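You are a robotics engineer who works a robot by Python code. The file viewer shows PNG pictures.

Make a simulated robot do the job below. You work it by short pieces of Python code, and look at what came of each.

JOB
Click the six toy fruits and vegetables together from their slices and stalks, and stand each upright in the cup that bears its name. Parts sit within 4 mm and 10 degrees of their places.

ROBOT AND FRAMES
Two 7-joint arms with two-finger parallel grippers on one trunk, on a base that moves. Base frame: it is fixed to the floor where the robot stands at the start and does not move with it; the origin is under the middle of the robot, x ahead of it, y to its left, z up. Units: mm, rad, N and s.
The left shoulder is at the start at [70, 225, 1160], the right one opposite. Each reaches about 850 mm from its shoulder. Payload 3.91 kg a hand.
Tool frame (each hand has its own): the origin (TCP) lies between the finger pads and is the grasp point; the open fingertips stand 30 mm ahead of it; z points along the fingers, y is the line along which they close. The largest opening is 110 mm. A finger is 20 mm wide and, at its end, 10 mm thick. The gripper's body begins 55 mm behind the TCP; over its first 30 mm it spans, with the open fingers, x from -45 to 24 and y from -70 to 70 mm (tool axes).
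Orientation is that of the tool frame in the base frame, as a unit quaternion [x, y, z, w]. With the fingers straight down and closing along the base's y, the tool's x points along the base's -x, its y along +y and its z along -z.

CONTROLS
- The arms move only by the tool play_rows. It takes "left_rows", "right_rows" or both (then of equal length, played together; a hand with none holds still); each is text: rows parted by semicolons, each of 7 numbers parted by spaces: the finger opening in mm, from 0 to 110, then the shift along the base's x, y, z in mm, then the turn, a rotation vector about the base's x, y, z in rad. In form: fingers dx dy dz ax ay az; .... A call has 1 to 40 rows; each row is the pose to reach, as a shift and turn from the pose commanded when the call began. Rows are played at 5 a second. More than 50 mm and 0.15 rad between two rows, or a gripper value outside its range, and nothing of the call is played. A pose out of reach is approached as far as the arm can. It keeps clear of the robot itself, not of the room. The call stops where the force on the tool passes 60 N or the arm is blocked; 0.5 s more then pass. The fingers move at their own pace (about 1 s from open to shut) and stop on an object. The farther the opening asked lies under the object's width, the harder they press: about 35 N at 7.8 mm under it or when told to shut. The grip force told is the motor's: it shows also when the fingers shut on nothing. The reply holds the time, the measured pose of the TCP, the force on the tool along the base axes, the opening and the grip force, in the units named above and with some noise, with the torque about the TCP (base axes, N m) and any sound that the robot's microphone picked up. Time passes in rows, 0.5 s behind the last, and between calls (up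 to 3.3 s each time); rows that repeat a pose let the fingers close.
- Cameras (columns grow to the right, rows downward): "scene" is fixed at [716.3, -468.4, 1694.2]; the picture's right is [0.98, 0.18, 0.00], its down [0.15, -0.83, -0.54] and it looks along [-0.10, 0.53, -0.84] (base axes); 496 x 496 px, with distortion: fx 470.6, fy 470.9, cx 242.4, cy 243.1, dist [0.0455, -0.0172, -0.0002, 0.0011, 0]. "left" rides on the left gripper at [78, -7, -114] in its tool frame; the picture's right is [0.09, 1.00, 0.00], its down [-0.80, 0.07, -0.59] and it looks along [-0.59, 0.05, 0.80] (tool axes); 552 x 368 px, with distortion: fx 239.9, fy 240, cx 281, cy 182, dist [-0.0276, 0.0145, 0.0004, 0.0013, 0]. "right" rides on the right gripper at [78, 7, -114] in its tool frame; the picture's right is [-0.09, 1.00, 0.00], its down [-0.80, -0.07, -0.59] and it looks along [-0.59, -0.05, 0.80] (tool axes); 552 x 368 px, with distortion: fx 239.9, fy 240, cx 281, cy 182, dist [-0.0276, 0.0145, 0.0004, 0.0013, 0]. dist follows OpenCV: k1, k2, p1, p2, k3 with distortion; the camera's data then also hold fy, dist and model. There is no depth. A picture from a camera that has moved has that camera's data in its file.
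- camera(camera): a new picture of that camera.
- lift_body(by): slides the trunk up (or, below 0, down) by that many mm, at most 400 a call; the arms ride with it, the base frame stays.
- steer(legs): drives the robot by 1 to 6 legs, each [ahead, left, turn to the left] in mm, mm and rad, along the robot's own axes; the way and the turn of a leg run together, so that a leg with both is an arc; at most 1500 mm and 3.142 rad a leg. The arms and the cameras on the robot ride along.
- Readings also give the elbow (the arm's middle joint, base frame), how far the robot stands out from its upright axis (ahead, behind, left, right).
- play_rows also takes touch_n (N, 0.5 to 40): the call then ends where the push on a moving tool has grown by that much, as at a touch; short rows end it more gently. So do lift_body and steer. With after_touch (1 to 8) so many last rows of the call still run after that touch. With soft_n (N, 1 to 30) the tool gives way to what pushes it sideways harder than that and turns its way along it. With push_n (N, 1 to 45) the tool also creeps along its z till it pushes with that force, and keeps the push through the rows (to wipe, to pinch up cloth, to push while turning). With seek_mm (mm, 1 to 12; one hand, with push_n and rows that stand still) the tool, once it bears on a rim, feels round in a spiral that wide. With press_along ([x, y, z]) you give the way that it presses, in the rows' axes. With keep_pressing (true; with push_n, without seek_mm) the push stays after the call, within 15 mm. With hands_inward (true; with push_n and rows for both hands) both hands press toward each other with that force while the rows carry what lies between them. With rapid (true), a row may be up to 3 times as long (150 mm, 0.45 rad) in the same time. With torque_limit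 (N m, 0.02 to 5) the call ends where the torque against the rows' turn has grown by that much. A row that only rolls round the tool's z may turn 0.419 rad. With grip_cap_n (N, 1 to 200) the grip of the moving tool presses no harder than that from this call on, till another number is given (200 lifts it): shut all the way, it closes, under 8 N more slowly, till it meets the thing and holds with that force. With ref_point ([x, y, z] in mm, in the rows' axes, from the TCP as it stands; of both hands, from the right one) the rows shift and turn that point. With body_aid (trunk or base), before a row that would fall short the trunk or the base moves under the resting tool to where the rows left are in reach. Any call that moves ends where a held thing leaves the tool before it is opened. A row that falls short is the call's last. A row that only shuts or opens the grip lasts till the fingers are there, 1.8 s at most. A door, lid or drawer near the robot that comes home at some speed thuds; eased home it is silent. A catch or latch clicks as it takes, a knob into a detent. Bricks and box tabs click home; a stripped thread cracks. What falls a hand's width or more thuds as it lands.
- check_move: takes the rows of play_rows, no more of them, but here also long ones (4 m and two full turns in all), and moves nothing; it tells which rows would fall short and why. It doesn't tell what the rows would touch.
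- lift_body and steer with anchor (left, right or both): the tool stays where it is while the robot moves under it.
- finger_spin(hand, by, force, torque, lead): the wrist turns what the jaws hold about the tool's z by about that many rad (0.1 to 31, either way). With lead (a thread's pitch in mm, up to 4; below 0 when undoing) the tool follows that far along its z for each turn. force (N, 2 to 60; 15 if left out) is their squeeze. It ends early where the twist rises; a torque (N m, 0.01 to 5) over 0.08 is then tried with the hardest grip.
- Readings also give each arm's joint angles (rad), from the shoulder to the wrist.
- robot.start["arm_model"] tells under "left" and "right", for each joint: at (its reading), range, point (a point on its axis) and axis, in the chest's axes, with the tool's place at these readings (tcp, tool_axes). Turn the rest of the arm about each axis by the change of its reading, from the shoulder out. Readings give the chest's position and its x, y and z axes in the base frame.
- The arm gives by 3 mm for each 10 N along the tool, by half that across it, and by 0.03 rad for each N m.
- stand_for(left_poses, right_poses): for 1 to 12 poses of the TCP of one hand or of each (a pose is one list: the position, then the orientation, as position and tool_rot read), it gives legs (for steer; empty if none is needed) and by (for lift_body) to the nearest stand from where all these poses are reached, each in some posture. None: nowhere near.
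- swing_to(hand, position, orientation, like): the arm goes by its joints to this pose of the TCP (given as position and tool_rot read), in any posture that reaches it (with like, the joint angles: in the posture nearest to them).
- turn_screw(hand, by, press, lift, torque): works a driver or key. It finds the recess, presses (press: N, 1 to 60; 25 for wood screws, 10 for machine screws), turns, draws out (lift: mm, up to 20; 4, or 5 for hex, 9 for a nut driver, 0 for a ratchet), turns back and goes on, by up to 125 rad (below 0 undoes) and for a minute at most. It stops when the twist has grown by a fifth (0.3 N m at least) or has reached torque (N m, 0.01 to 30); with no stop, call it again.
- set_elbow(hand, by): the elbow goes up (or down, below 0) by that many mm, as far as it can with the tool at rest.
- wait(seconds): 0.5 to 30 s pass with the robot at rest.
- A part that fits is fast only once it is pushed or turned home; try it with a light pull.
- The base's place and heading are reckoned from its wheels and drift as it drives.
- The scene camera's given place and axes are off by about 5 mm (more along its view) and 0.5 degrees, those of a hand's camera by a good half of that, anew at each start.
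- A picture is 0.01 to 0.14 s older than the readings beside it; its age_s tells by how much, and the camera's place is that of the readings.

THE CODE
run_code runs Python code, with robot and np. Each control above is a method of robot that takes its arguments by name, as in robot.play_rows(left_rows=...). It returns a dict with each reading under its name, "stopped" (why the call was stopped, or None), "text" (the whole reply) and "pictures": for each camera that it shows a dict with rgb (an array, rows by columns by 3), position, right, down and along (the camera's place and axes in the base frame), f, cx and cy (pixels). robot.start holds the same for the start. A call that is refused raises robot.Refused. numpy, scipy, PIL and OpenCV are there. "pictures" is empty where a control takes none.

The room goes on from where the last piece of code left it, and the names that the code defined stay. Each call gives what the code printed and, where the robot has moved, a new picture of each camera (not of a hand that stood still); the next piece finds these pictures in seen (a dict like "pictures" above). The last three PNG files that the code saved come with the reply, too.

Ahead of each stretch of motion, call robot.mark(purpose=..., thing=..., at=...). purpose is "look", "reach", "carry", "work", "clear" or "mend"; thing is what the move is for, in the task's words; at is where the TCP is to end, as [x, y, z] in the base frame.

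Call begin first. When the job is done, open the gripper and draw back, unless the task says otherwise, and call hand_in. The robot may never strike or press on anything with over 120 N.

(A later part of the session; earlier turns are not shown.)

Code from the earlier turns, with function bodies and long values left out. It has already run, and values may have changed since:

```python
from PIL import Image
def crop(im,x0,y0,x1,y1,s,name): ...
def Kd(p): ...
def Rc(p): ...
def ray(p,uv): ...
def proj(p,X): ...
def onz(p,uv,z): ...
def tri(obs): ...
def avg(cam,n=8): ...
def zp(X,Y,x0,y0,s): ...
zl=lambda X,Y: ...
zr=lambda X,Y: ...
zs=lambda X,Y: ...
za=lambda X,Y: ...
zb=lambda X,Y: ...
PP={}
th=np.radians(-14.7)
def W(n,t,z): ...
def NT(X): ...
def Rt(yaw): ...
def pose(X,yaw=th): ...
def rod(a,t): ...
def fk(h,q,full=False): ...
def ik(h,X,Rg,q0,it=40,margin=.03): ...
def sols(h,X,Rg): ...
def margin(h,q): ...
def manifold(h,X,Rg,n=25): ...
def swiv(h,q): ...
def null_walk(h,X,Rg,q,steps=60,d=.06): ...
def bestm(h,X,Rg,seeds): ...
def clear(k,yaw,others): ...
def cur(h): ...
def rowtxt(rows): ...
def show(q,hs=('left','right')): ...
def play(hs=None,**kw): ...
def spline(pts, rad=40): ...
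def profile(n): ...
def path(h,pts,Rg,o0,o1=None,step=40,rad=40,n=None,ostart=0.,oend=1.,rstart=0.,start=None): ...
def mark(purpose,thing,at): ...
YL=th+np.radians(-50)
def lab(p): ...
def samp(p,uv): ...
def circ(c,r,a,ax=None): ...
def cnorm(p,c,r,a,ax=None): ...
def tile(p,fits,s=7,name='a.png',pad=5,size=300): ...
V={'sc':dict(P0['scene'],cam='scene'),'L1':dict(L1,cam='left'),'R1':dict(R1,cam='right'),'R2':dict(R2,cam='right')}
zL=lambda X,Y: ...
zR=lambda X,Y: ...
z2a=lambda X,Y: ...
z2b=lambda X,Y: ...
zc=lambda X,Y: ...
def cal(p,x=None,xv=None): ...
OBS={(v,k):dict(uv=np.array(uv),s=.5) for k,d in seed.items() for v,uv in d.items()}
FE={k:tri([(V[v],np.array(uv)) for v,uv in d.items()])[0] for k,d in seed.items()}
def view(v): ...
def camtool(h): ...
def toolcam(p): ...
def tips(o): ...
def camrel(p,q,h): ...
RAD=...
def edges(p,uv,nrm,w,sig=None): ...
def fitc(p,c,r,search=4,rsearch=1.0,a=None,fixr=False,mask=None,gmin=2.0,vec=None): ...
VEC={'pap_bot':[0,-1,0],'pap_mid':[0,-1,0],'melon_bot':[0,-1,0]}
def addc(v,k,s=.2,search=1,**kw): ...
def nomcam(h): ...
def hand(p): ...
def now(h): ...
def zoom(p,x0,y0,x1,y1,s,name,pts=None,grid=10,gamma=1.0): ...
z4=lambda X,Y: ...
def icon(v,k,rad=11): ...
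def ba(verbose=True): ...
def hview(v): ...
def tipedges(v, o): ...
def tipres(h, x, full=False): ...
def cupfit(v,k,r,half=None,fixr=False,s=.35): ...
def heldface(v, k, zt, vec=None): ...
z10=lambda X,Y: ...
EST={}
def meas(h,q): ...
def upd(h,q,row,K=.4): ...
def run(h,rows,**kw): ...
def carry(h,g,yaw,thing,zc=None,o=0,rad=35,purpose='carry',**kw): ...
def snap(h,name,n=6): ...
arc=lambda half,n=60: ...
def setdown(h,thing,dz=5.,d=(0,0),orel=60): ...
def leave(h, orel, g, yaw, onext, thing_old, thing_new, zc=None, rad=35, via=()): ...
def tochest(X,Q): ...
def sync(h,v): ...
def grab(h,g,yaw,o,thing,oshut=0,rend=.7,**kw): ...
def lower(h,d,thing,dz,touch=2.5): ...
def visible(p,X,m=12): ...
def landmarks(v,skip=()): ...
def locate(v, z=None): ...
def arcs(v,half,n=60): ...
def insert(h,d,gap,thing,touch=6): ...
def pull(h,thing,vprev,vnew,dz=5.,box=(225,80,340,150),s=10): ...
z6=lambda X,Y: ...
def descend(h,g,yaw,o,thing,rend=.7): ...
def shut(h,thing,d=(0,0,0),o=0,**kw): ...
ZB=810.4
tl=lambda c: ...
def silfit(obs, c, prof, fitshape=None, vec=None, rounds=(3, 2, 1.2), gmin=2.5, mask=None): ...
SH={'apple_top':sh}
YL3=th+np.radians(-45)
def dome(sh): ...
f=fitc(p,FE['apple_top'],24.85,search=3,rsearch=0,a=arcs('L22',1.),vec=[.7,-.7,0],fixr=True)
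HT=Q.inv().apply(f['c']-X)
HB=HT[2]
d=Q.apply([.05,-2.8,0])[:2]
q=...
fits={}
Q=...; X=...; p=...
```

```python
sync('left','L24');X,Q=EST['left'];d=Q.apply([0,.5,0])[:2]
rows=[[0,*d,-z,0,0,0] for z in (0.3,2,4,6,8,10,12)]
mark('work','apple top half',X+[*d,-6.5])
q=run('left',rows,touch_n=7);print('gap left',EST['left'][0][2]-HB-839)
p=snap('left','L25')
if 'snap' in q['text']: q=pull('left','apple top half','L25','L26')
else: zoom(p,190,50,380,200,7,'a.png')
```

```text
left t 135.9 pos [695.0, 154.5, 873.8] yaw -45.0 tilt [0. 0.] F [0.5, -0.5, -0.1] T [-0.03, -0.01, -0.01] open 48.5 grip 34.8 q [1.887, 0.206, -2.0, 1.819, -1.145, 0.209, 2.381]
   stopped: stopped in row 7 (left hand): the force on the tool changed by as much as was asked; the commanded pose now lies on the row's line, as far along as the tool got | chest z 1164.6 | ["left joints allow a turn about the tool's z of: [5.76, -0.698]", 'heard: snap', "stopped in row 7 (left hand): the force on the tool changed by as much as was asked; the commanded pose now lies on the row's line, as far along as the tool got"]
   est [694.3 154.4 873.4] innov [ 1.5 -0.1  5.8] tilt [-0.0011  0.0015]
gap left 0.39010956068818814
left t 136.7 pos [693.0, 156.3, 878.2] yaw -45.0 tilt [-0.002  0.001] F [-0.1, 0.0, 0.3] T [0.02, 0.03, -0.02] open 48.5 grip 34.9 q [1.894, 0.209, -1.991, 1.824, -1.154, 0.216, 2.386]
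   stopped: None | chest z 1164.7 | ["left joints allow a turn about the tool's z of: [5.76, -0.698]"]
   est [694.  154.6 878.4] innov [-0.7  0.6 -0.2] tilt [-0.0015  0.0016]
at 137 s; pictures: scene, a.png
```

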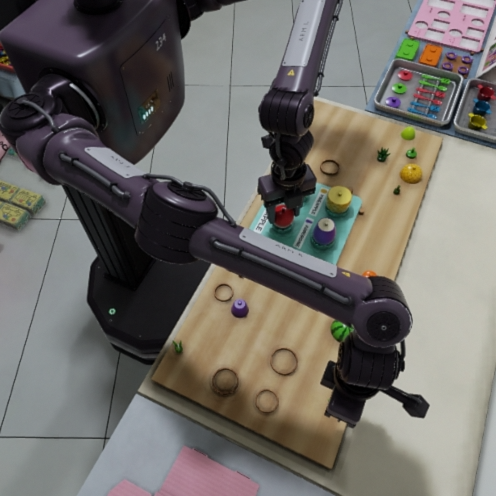

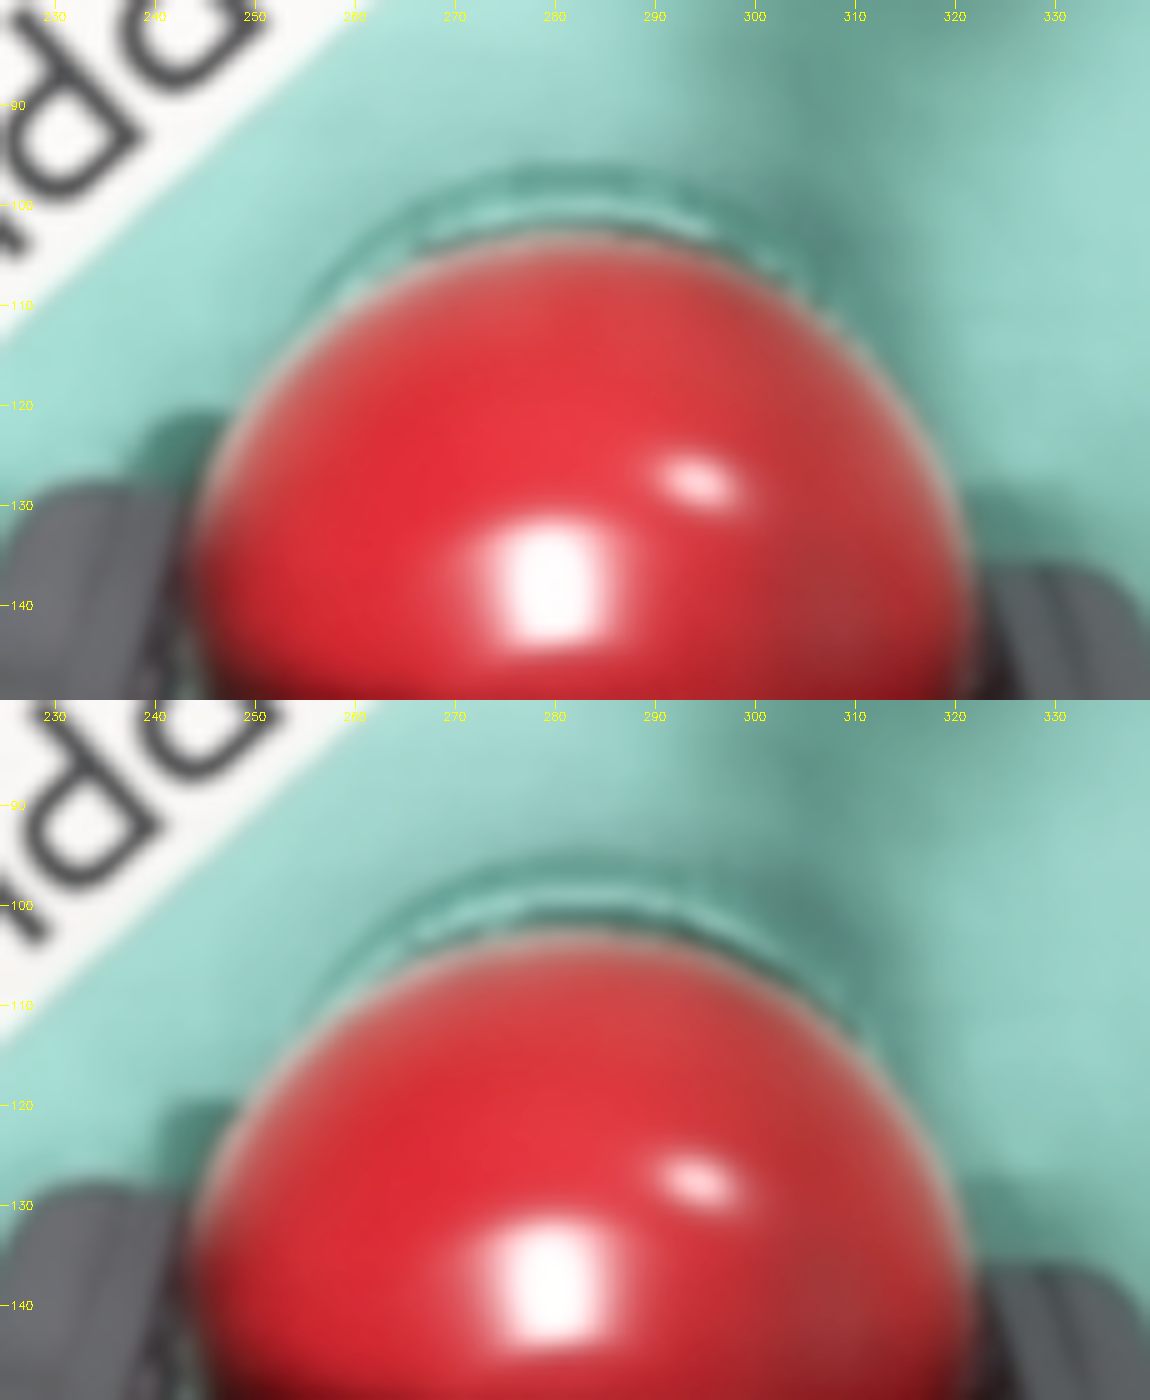

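```python
sv=view('sc')
c,sh,res,out=silfit([view('L20'),view('L1'),view('R1'),sv],np.r_[onz(sv,za(897,243),ZB+4)[:2],ZB],dome,[18.3,27,1.9],vec=[0,-.7,-.7*-1] and [0,.7,-.7],rounds=(4,3,2,1.2));print(c,sh,res)
FE['pap_top']=c;SH['pap_top']=sh;tile(None,out,name='b.png')
assert np.linalg.norm(c[:2]-PP['pap_top'][:2])<14
q=setdown('left','apple top half',5.)
FE['apple_c']=np.r_[(EST['left'][0]+EST['left'][1].apply([1.35,0,0]))[:2],839.0]
q=leave('left',64,np.r_[c[:2],905],YL,54,'apple top half','papaya top',zc=928)
p=snap('left','L27');zoom(p,150,0,450,210,5,'a.png')
```

```text
[974.62237351 496.80870975 810.4       ] [17.77510179 27.26108641  1.64421619] 0.1549206330195645
left t 137.4 pos [692.7, 153.8, 874.1] yaw -45.0 tilt [-0.002  0.001] F [0.0, -0.2, 0.5] T [0.02, 0.01, -0.02] open 48.5 grip 34.7 q [1.883, 0.206, -1.997, 1.819, -1.148, 0.209, 2.382]
   stopped: None | chest z 1164.7 | ["left joints allow a turn about the tool's z of: [5.76, -0.698]"]
   est [693.7 154.2 873.5] innov [-0.6 -1.1  0.3] tilt [-0.0019  0.0012]
left t 138.2 pos [692.3, 153.4, 874.5] yaw -45.0 tilt [-0.002  0.004] F [-0.4, 0.9, -1.0] T [-0.01, 0.0, 0.05] open 63.8 grip 0.1 q [1.883, 0.204, -1.995, 1.817, -1.15, 0.211, 2.382]
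   stopped: None | chest z 1164.7 | ["left joints allow a turn about the tool's z of: [5.76, -0.698]"]
   est [693.4 153.8 873.7] innov [-0.8 -1.   0.6] tilt [-0.0023  0.0017]
aim [974.6 496.8 905. ]
left t 142.4 pos [972.2, 499.3, 904.8] yaw -49.5 tilt [ 0.004 -0.005] F [-0.4, 0.9, -0.1] T [-0.02, 0.02, -0.03] open 53.6 grip 0.0 q [1.923, 0.691, -2.328, 1.035, -1.23, 0.496, 1.04]
   stopped: None | chest z 1165.6 | ["left joints allow a turn about the tool's z of: [4.014, -2.094]"]
   est [973.8 497.3 905. ] innov [-2.   1.3 -0.1] tilt [ 0.002  -0.0022]
at 142 s; pictures: scene, left, b.png, a.png
```

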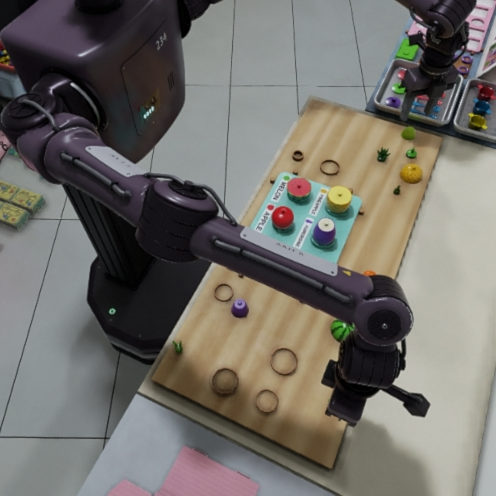

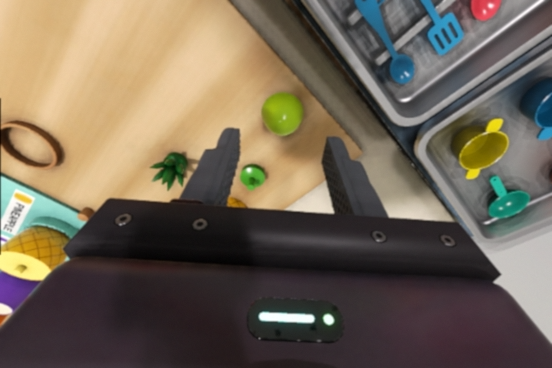

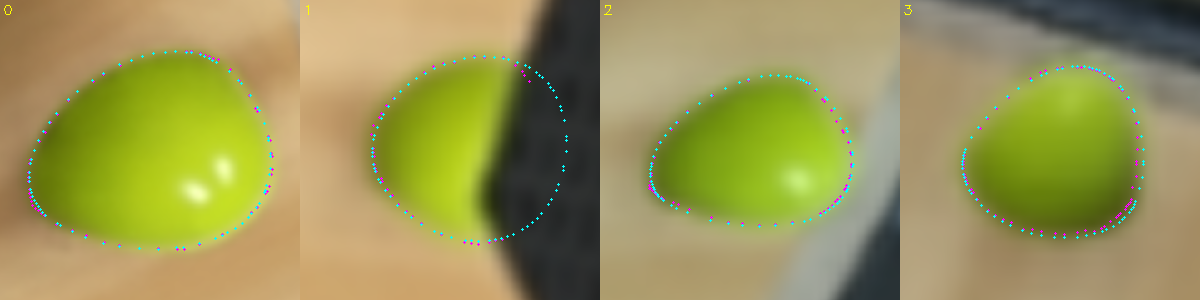

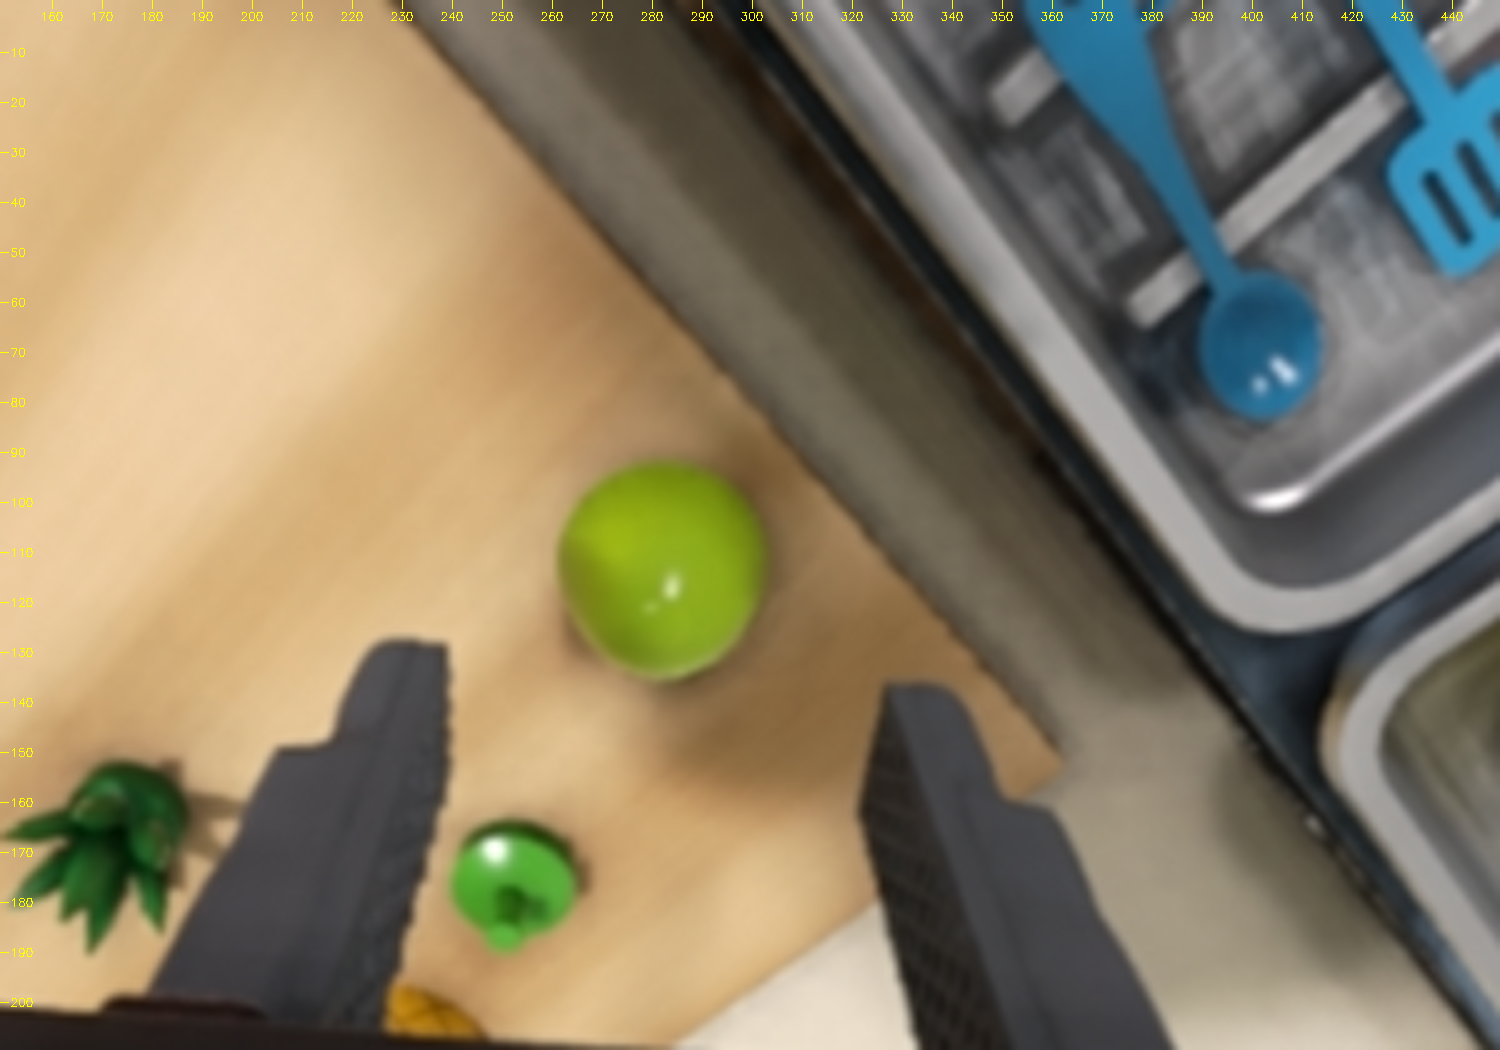

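```python
Xs_,e=tri([(view('L27'),np.array([402.,69])),(view('L2'),np.array([470.,136]))]);print('spoon in the neighbour tray',Xs_.round(0),e)
p=view('L27');X,Q=EST['left']
f=fitc(p,FE['pap_top'],18.2,search=4,rsearch=.5,a=arcs('L27',1.2),vec=[.3,.7,-.65]);print('base',f['c'],f['r'],f['res'],tl(f['c']))
assert Xs_[2]<850
# half of the present offset tends to go by itself on the next move
g=np.r_[f['c'][:2],ZB+34]
q=descend('left',g,YL,54,'papaya top')
p=snap('left','L28');zoom(p,190,70,380,210,7,'a.png');X,Q=EST['left']
f=fitc(p,g*[1,1,0]+[0,0,ZB],18.2,search=5,rsearch=.5,a=arcs('L28',1.2),vec=[.3,.7,-.65]);print('base',f['c'],f['r'],f['res'],tl(f['c']))
c,sh,res,out=silfit([p],f['c'],dome,SH['pap_top'],vec=[.3,.7,-.65]);print(c,sh,res)
```

```text
spoon in the neighbour tray [1042.  576.  801.] [array([ 0.6, -0.6]), array([-0.5,  0.3])]
base [975.16235722 495.67586579 810.4       ] 18.263298935666235 0.05735216569545966 [-1.79266078  0.43500527 94.55608462]
aim [975.2 495.7 844.4]
left t 143.6 pos [975.0, 496.7, 844.0] yaw -49.9 tilt [0. 0.] F [0.3, -0.1, 0.8] T [-0.02, -0.03, -0.01] open 53.6 grip 0.0 q [1.759, 0.668, -2.267, 0.956, -1.157, 0.445, 1.037]
   stopped: None | chest z 1165.2 | ["left joints allow a turn about the tool's z of: [4.189, -2.269]"]
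   est [975.4 495.6 843.7] innov [ 0.5 -0.1 -1.8] tilt [-0.0001 -0.0001]
base [974.60200158 495.41829056 810.4       ] 18.401627267820906 0.08023533125981896 [ 0.13288501 -0.77944944 33.28221692]
[974.44348005 495.65554338 810.4       ] [18.19095884 31.61406256  1.35263244] 0.15679413507918127
at 144 s; pictures: scene, left, a.png
```

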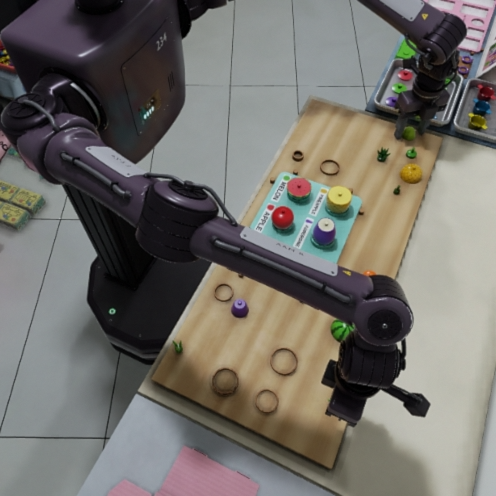

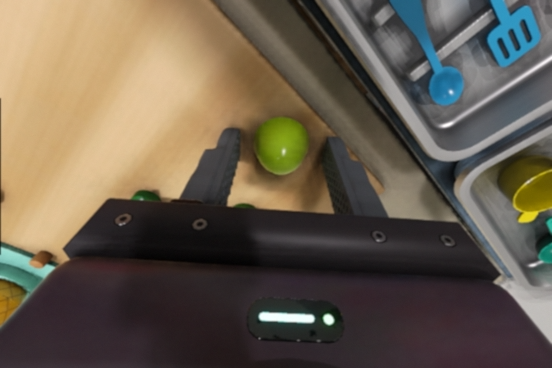

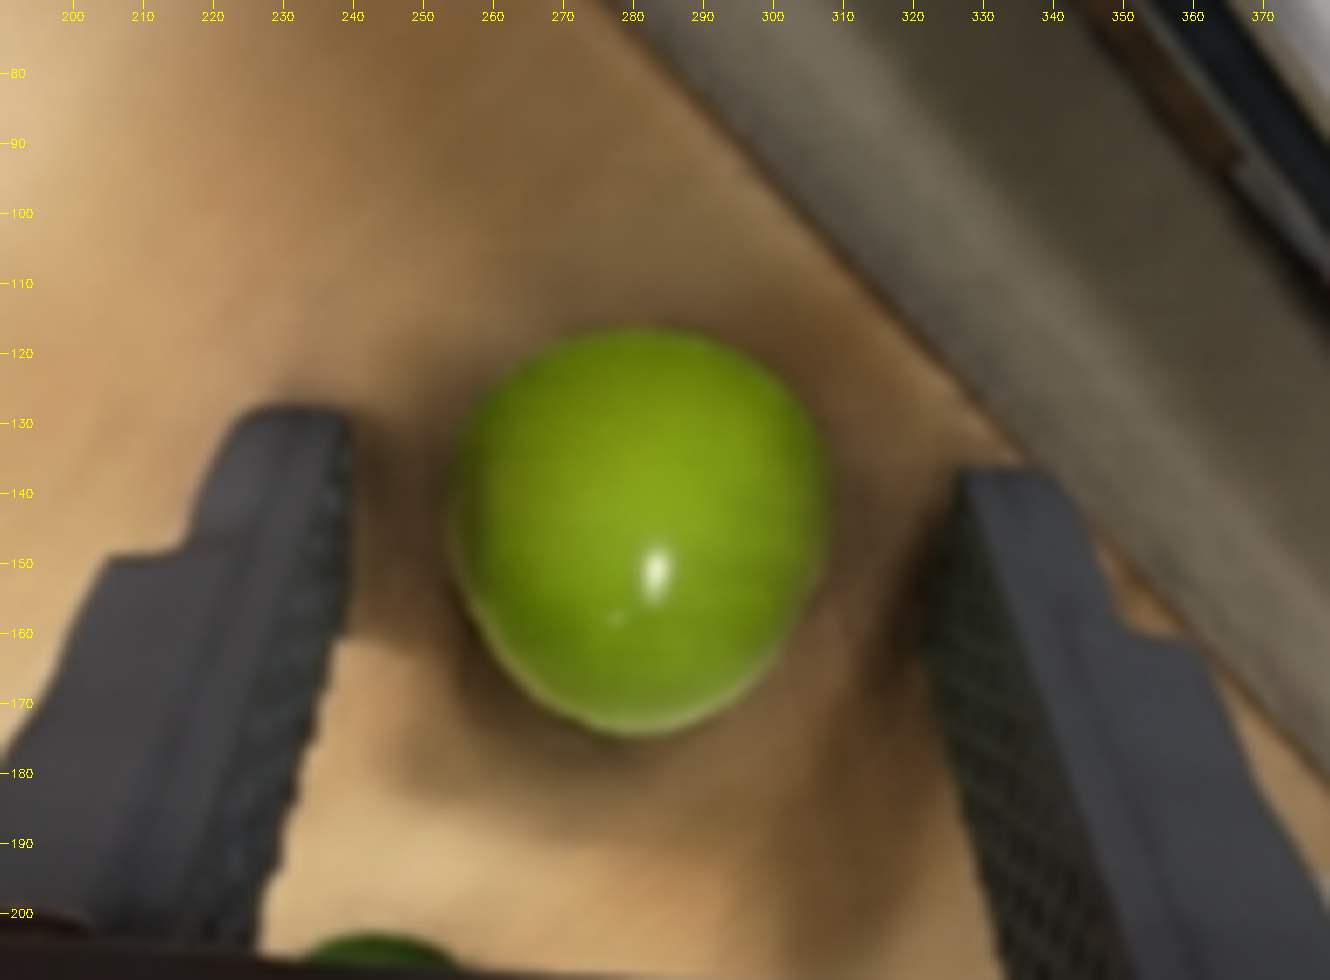

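```python
q=shut('left','papaya top')
p=snap('left','L29');X,Q=EST['left'];VG=[.3,.7,-.65]
f=fitc(p,FE['pap_top'],18.35,search=3,rsearch=0,a=arcs('L29',1.),vec=VG,fixr=True);HT=tl(f['c']);HB=HT[2];print('held',f['c'],f['res'],HT)
if q['left_opening']>31 and f['res']<.3 and abs(HT[0])<3:
    FE['pap_mid_c']=np.array([668.7,60.1,865.])
    g=np.r_[FE['pap_mid_c'][:2],865+HB+22]-np.r_[Rt(YL).apply([HT[0],0,0])[:2],0]
    q=carry('left',g,YL,'papaya top',zc=938,step=42);CH=g.copy()
    p=snap('left','L30');zoom(p,190,50,380,200,7,'a.png')
else: zoom(p,190,50,380,200,7,'a.png')
```

```text
left t 145.0 pos [975.0, 496.6, 843.8] yaw -49.9 tilt [ 0.002 -0.001] F [1.2, -0.1, 0.6] T [-0.02, 0.0, -0.02] open 34.2 grip 35.1 q [1.759, 0.672, -2.265, 0.958, -1.155, 0.442, 1.037]
   stopped: None | chest z 1165.2 | ["left joints allow a turn about the tool's z of: [4.189, -2.269]"]
   est [975.5 495.5 843.2] innov [ 0.3 -0.2 -1.3] tilt [ 0.0006 -0.0005]
held [975.14582325 496.1854084  810.4       ] 0.10168583161018542 [ 0.74170863 -0.04277548 32.77499889]
aim [669.   59.4 919.8]
left t 148.4 pos [730.4, 150.4, 939.4] yaw -49.8 tilt [0.001 0.002] F [-1.3, -0.4, 0.0] T [-0.02, 0.01, 0.0] open 0.0 grip 26.2 q [1.977, 0.22, -1.927, 1.712, -1.257, 0.349, 2.185]
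   stopped: stopped in row 15 (left hand): the held thing left the tool; the commanded pose is now the measured one | chest z 1166.0 | ["left joints allow a turn about the tool's z of: [5.585, -0.873]", 'heard: thud', 'stopped in row 15 (left hand): the held thing left the tool; the commanded pose is now the measured one']
   est [730.8 149.8 939. ] innov [61.8 90.3 19.2] tilt [0.0005 0.0009]
at 148 s; pictures: scene, left, a.png
```

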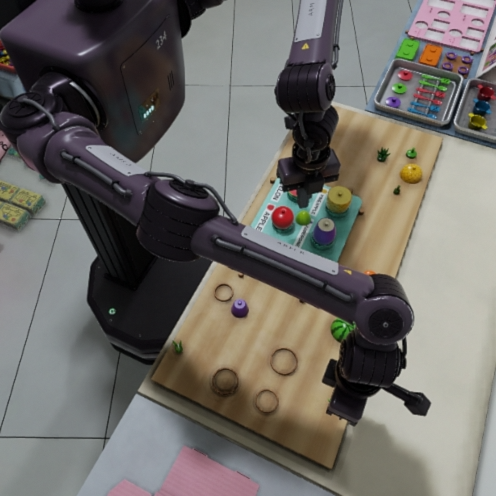

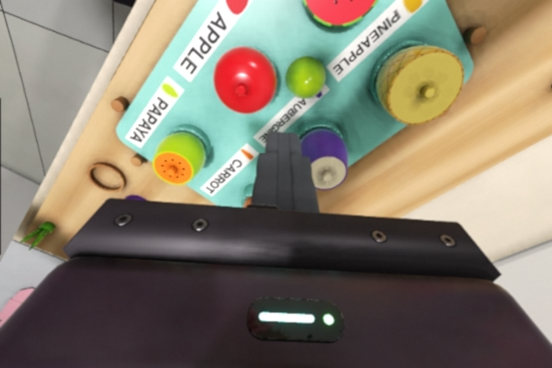

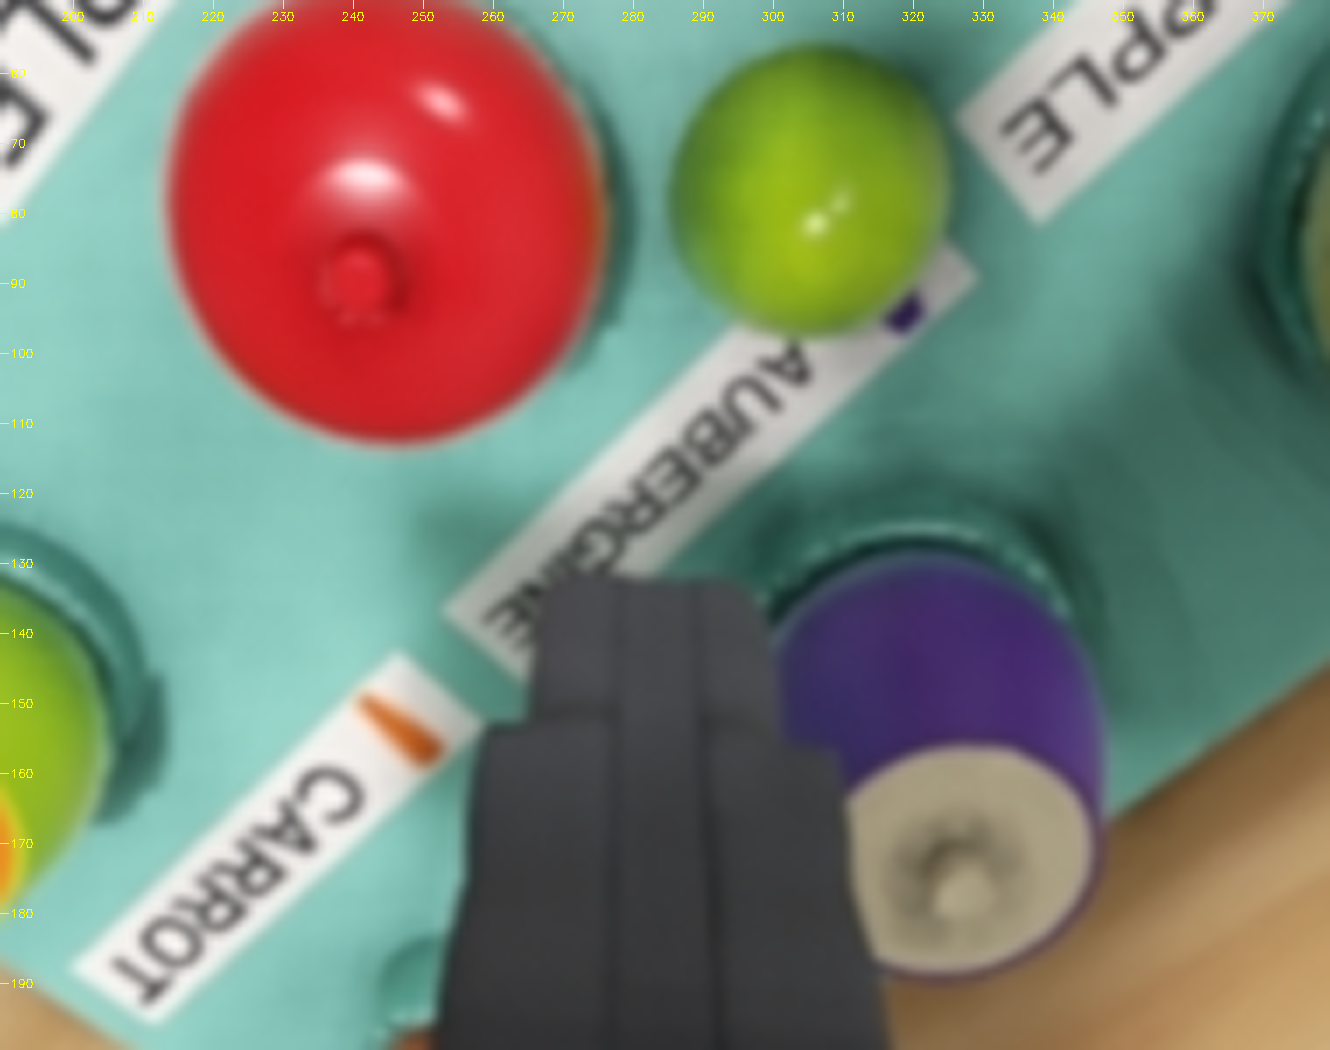

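```python
fits={}
for k in ['i_pap','i_car','i_apple','i_pine']:
    icon('L30',k,13)
addc('L30','d3',s=.4,search=4);addc('L30','d1',s=.4,search=4);addc('L30','d8',s=.5,search=4)
for k in ['i_apple','i_pine']: OBS['L30',k]['s']=1.5
locate('L30');sync('left','L30');p=view('L30')
V['sc4']=dict(avg('scene',10),cam='scene');s4=cal(V['sc4'])
ZT=815.4
c0=onz(p,np.array([305.,74]),ZT)
c,sh,res,out=silfit([p,s4],c0,dome,[18.2,29,1.5],vec=[0,0,-1],rounds=(4,3,2,1.2));print('dome',c,sh,res);DOME=c
f=fitc(p,c,18.3,search=2,rsearch=.5,a=arcs('L30',1.3),vec=[0,0,-1]);print('base',f['c'],f['r'],f['res']);out['b']=(p,f)
for k,r_,vec in [('pap_mid_c',16.7,[0,-1,0]),('pine_mid_c',25.7,[0,1,0]),('aub_mid_c',17.1,[0,.6,-.8])]:
    f=fitc(p,FE[k],r_,search=4,vec=vec);print(k,FE[k].round(1),f['c'].round(1),round(f['r'],2),round(f['res'],2));out[k]=(p,f)
tile(None,out,name='b.png')
zoom(s4,255,170,365,260,12,'a.png')
for k,r_ in [('apple_c',25.3),('melon_bot_c',29.5),('pine_mid_c',28.7),('aub_mid_c',25)]:
    d=FE[k]-c;print(k,np.linalg.norm(d[:2]).round(1),np.degrees(np.arctan2(d[1],d[0])).round(0))
```

```text
L30 i_pap [634.  104.4 815.4] [-0.5  0.1]
L30 i_car [727.9  79.8 816. ] [-0.5 -0.1]
L30 i_apple [661.6 196.1 815.4] [0.3 5.4]
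L30 i_pine [780.2 267.1 815.8] [-0.1  5.8]
L30 d3 [595.3  66.6 820.7] 5.89 0.06 89
L30 d1 [626.3  19.4 820.9] 3.32 0.2 66
L30 d8 [874.5 222.7 821.3] 5.2 0.1 32
locate L30 ['i_pap', 'i_car', 'i_apple', 'i_pine', 'd3', 'd1', 'd8'] [ 0.52 -0.86  0.28 -0.56 -0.23 -4.47] res [ 0.8  0.1  0.6  1.9 -0.1 -3.3  0.4 -3.1  1.3 -1.4 -8.7 11.9 -7.3 -4.7] [730.96 150.39 938.3 ]
dome [738.2365761  179.59375141 815.4       ] [17.67738921 29.94047006  1.31982959] 0.20017665971153065
base [738.57798707 179.05460111 815.4       ] 18.206711162349304 0.08695396773277123
pap_mid_c [668.7  60.1 865. ] [668.8  60.6 865. ] 16.58 0.05
pine_mid_c [811.1 224.4 862.1] [811.2 225.3 862.1] 25.56 0.19
aub_mid_c [787.5 130.2 872.4] [787.1 131.8 872.4] 16.88 0.13
apple_c 51.3 -152.0
melon_bot_c 72.3 106.0
pine_mid_c 85.5 32.0
aub_mid_c 69.7 -45.0
at 148 s; pictures: b.png, a.png
```

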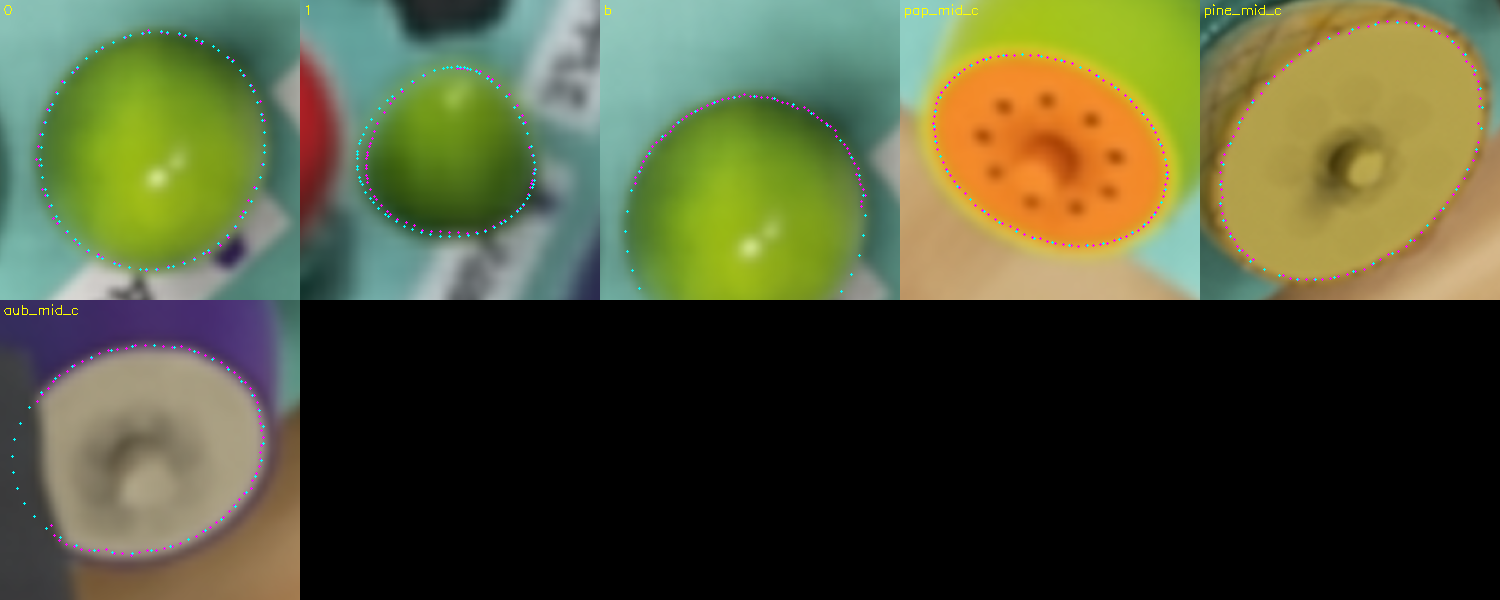

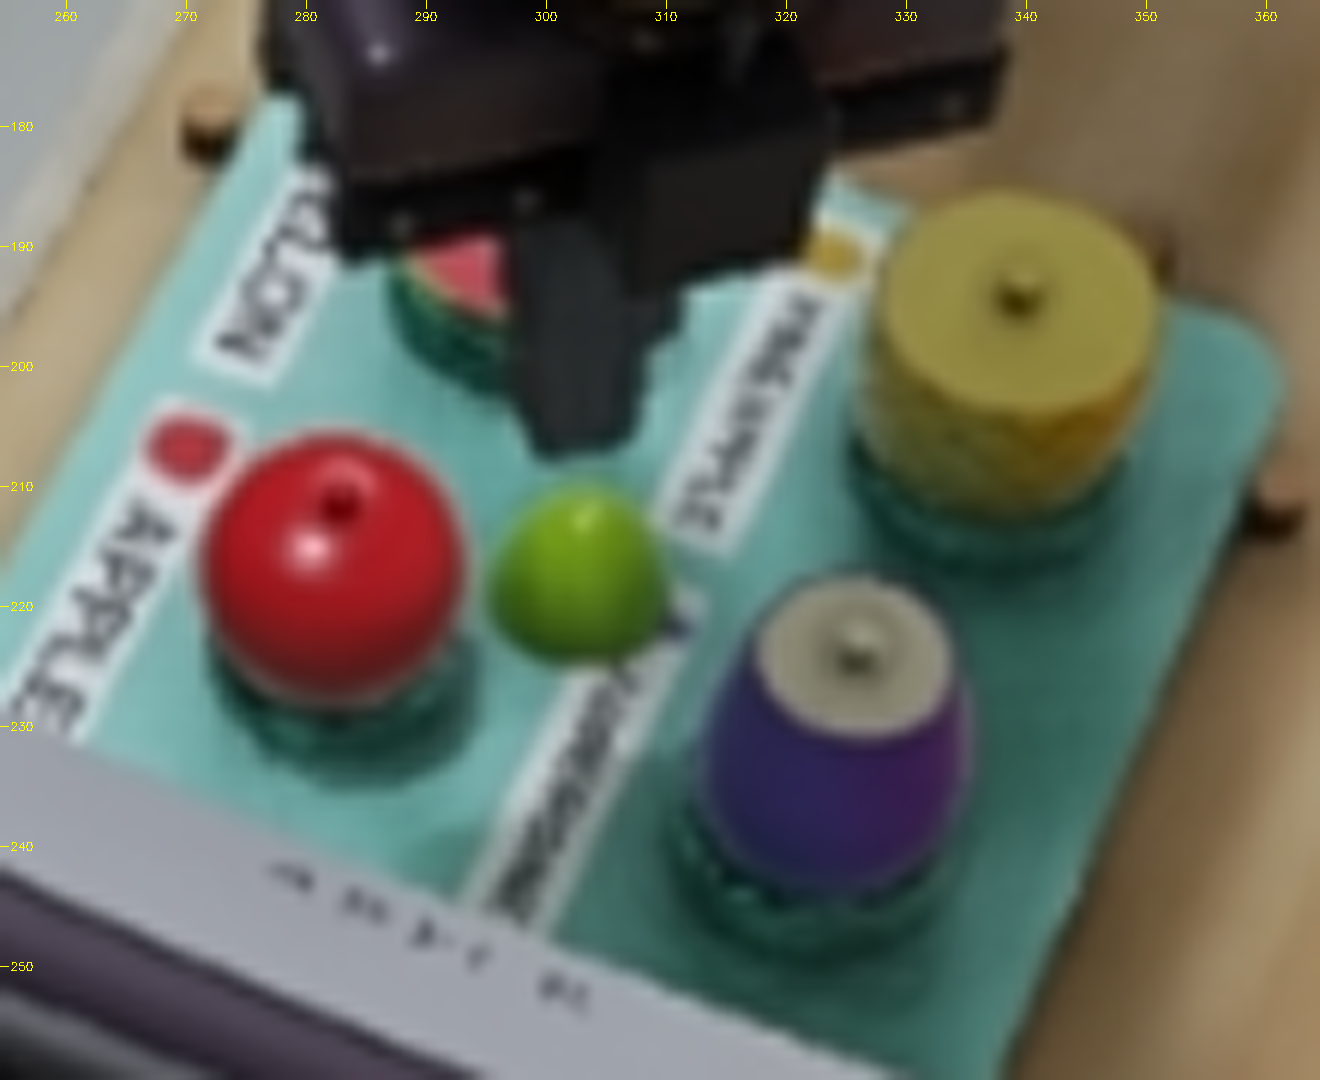

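```python
for k in ['d1','d8','i_apple','i_pine']: OBS.pop(('L30',k),None)
addc('L30','melon_bot_c',search=3,s=.6) if False else None
locate('L30');sync('left','L30');p=view('L30')
f=fitc(p,DOME,18.3,search=2,rsearch=0,a=arcs('L30',1.3),vec=[0,0,-1],fixr=True);DOME=(f['c']+DOME)/2;print(DOME)
YM=th+np.radians(-107)
def fclear(X,yaw,o):
    Rm=Rt(yaw).as_matrix();out={}
    pts=np.array([X+Rm@[x,s*y,0] for s in (1,-1) for x in np.linspace(-11,11,5) for y in np.linspace(o/2,o/2+17,5)])
    for k,r_ in [('apple_c',25.3),('melon_bot_c',29.5),('pine_mid_c',28.7),('aub_mid_c',25.3)]: out[k]=round(np.linalg.norm((pts-FE[k])[:,:2],axis=1).min()-r_,1)
    return out
gx=DOME+Rt(YM).apply([3,0,0]);print(fclear(gx,YM,42))
st=EST['left'];g=np.r_[gx[:2],895]
rows=path('left',[np.r_[gx[:2],925],g],Rt(YM),42,rad=12,start=st,n=11)
rv=np.array(rows[-1][4:])
for i,rw in enumerate(rows): rw[4:]=list(rv*min(1,(i+1)/7.3))
print([np.round(st[0]+rw[1:4],0).tolist() for rw in rows])
mark('mend','papaya top',g);q=run('left',rows)
p=snap('left','L31');zoom(p,150,20,420,210,5,'a.png')
```

```text
locate L30 ['i_pap', 'i_car', 'd3'] [ 0.37 -0.08  0.02 -0.11  0.43  0.91] res [-0.4  0.   0.1  0.6  0.6 -0.8] [731.14 150.01 938.94]
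[738.82185782 179.18459144 815.4       ]
{'apple_c': np.float64(11.1), 'melon_bot_c': np.float64(8.7), 'pine_mid_c': np.float64(33.7), 'aub_mid_c': np.float64(4.9)}
[[732.0, 153.0, 938.0], [733.0, 158.0, 936.0], [735.0, 164.0, 933.0], [737.0, 170.0, 930.0], [739.0, 175.0, 927.0], [740.0, 180.0, 922.0], [740.0, 182.0, 916.0], [740.0, 182.0, 909.0], [740.0, 182.0, 902.0], [740.0, 182.0, 897.0], [740.0, 182.0, 895.0]]
left t 151.7 pos [740.5, 181.0, 894.2] yaw -106.9 tilt [-0.004  0.003] F [-0.2, 0.1, -0.7] T [-0.02, 0.0, -0.03] open 42.4 grip 0.0 q [2.012, 0.255, -2.129, 1.784, -1.058, 0.325, 1.206]
   stopped: None | chest z 1168.2 | ["left joints allow a turn about the tool's z of: [4.363, -1.92]"]
   est [740.3 181.2 894.4] innov [-0.3 -1.4 -1.4] tilt [-0.001  0.001]
at 152 s; pictures: scene, left, a.png
```

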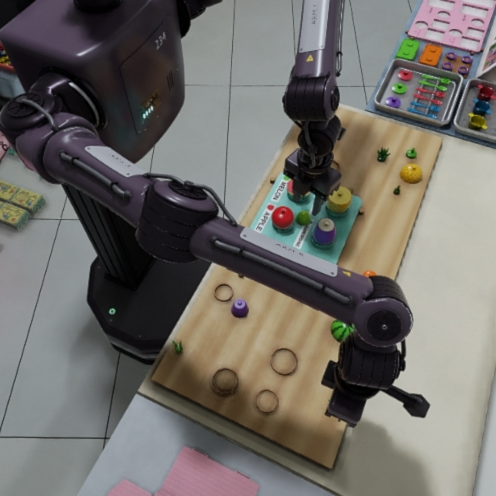

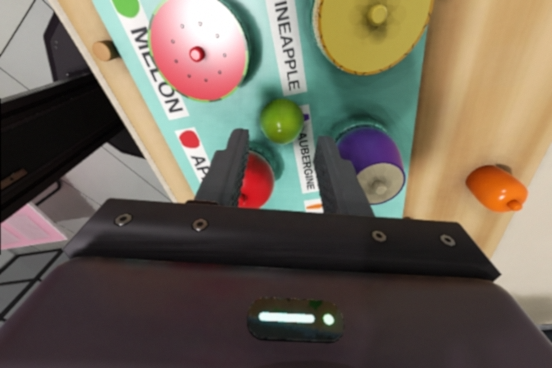

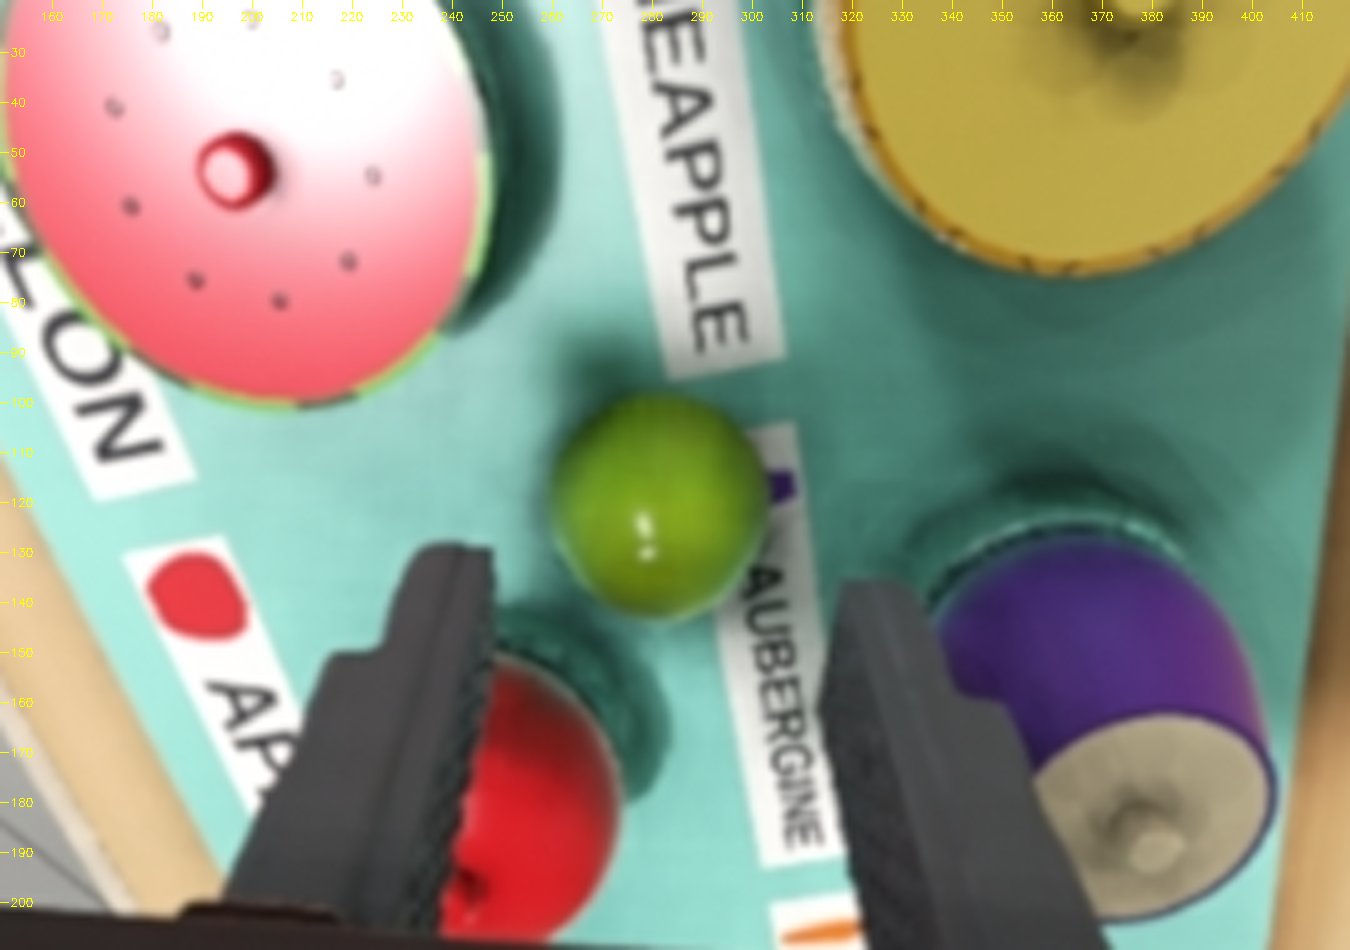

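```python
fits={}
icon('L31','i_apple',13);addc('L31','d5',s=.4,search=3)
RAD['aub_mid_c']=17.1;VEC['aub_mid_c']=[0,.6,-.8];FE['aub_mid_c']=np.array([787.2,131.2,872.4]);addc('L31','aub_mid_c',s=.8,search=4)
locate('L31');sync('left','L31');p=view('L31');X,Q=EST['left']
f=fitc(p,DOME,18.3,search=3,rsearch=0,a=arcs('L31',1.3),vec=[0,0,-1],fixr=True);print(f['c'],f['res'],tl(f['c']))
gx=f['c']+Rt(YM).apply([3,-.3,0]);d=(gx-X)[:2];print(d,fclear(gx,YM,42))
dz=X[2]-(ZT+30)
zs_=list(np.arange(5,dz-6,5))+list(np.arange(dz-6,dz+5,2.))
mark('mend','papaya top',X+[*d,-dz])
q=run('left',[[42,*d,-z,0,0,0] for z in zs_],touch_n=2)
p=snap('left','L32');zoom(p,190,70,380,210,7,'a.png')
icon('L32','i_apple',13);addc('L32','d5',s=.4,search=4);locate('L32');X,Q=hview('L32');p=view('L32')
f=fitc(p,DOME,18.3,search=3,rsearch=.5,a=arcs('L32',1.2),vec=[0,0,-1]);print(f['c'],f['r'],f['res'],tl(f['c']))
```

```text
L31 i_apple [659.9 199.6 815.4] [-0.5 -0.5]
L31 d5 [651.8 280.6 821.9] 5.89 0.11 90
L31 aub_mid_c [787.7 130.6 872.4] 17.03 0.09 67
locate L31 ['i_apple', 'd5', 'aub_mid_c'] [ 0.02  0.07  0.63 -0.14  0.09 -0.46] res [ 0.7  0.5 -0.3 -0.2 -0.9 -0.6] [740.11 180.75 893.98]
[738.58645524 178.62460501 815.4       ] 0.19957691429401828 [-2.61739871e+00 -5.68252101e-02  7.85834994e+01]
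[-0.19965519  0.58362308] {'apple_c': np.float64(10.5), 'melon_bot_c': np.float64(9.1), 'pine_mid_c': np.float64(34.3), 'aub_mid_c': np.float64(4.1)}
left t 154.8 pos [740.4, 180.2, 847.1] yaw -106.9 tilt [-0.004  0.003] F [-0.1, -0.1, 0.5] T [0.01, -0.02, -0.01] open 42.4 grip 0.0 q [1.925, 0.222, -2.185, 1.745, -0.995, 0.25, 1.203]
   stopped: stopped in row 13 (left hand): the force on the tool changed by as much as was asked; the commanded pose now lies on the row's line, as far along as the tool got | chest z 1165.9 | ["left joints allow a turn about the tool's z of: [4.363, -1.92]", "stopped in row 13 (left hand): the force on the tool changed by as much as was asked; the commanded pose now lies on the row's line, as far along as the tool got"]
   est [740.2 180.7 846.4] innov [ 0.7 -1.7  5. ] tilt [-0.0016  0.0017]
L32 i_apple [660.4 199.6 815.4] [ 0.  -0.8]
L32 d5 [652.4 280.2 821.9] 5.79 0.07 83
locate L32 ['i_apple', 'd5'] [ 0.16  0.48 -0.4  -0.17 -0.03 -0.25] res [ 0.2  0.2 -0.1 -0.1] [740.26 180.45 847.02]
[738.92819767 179.27493202 815.4       ] 17.765197298813526 0.10699043510860332 [-1.71156267 -0.43929307 31.62497842]
at 155 s; pictures: scene, left, a.png
```

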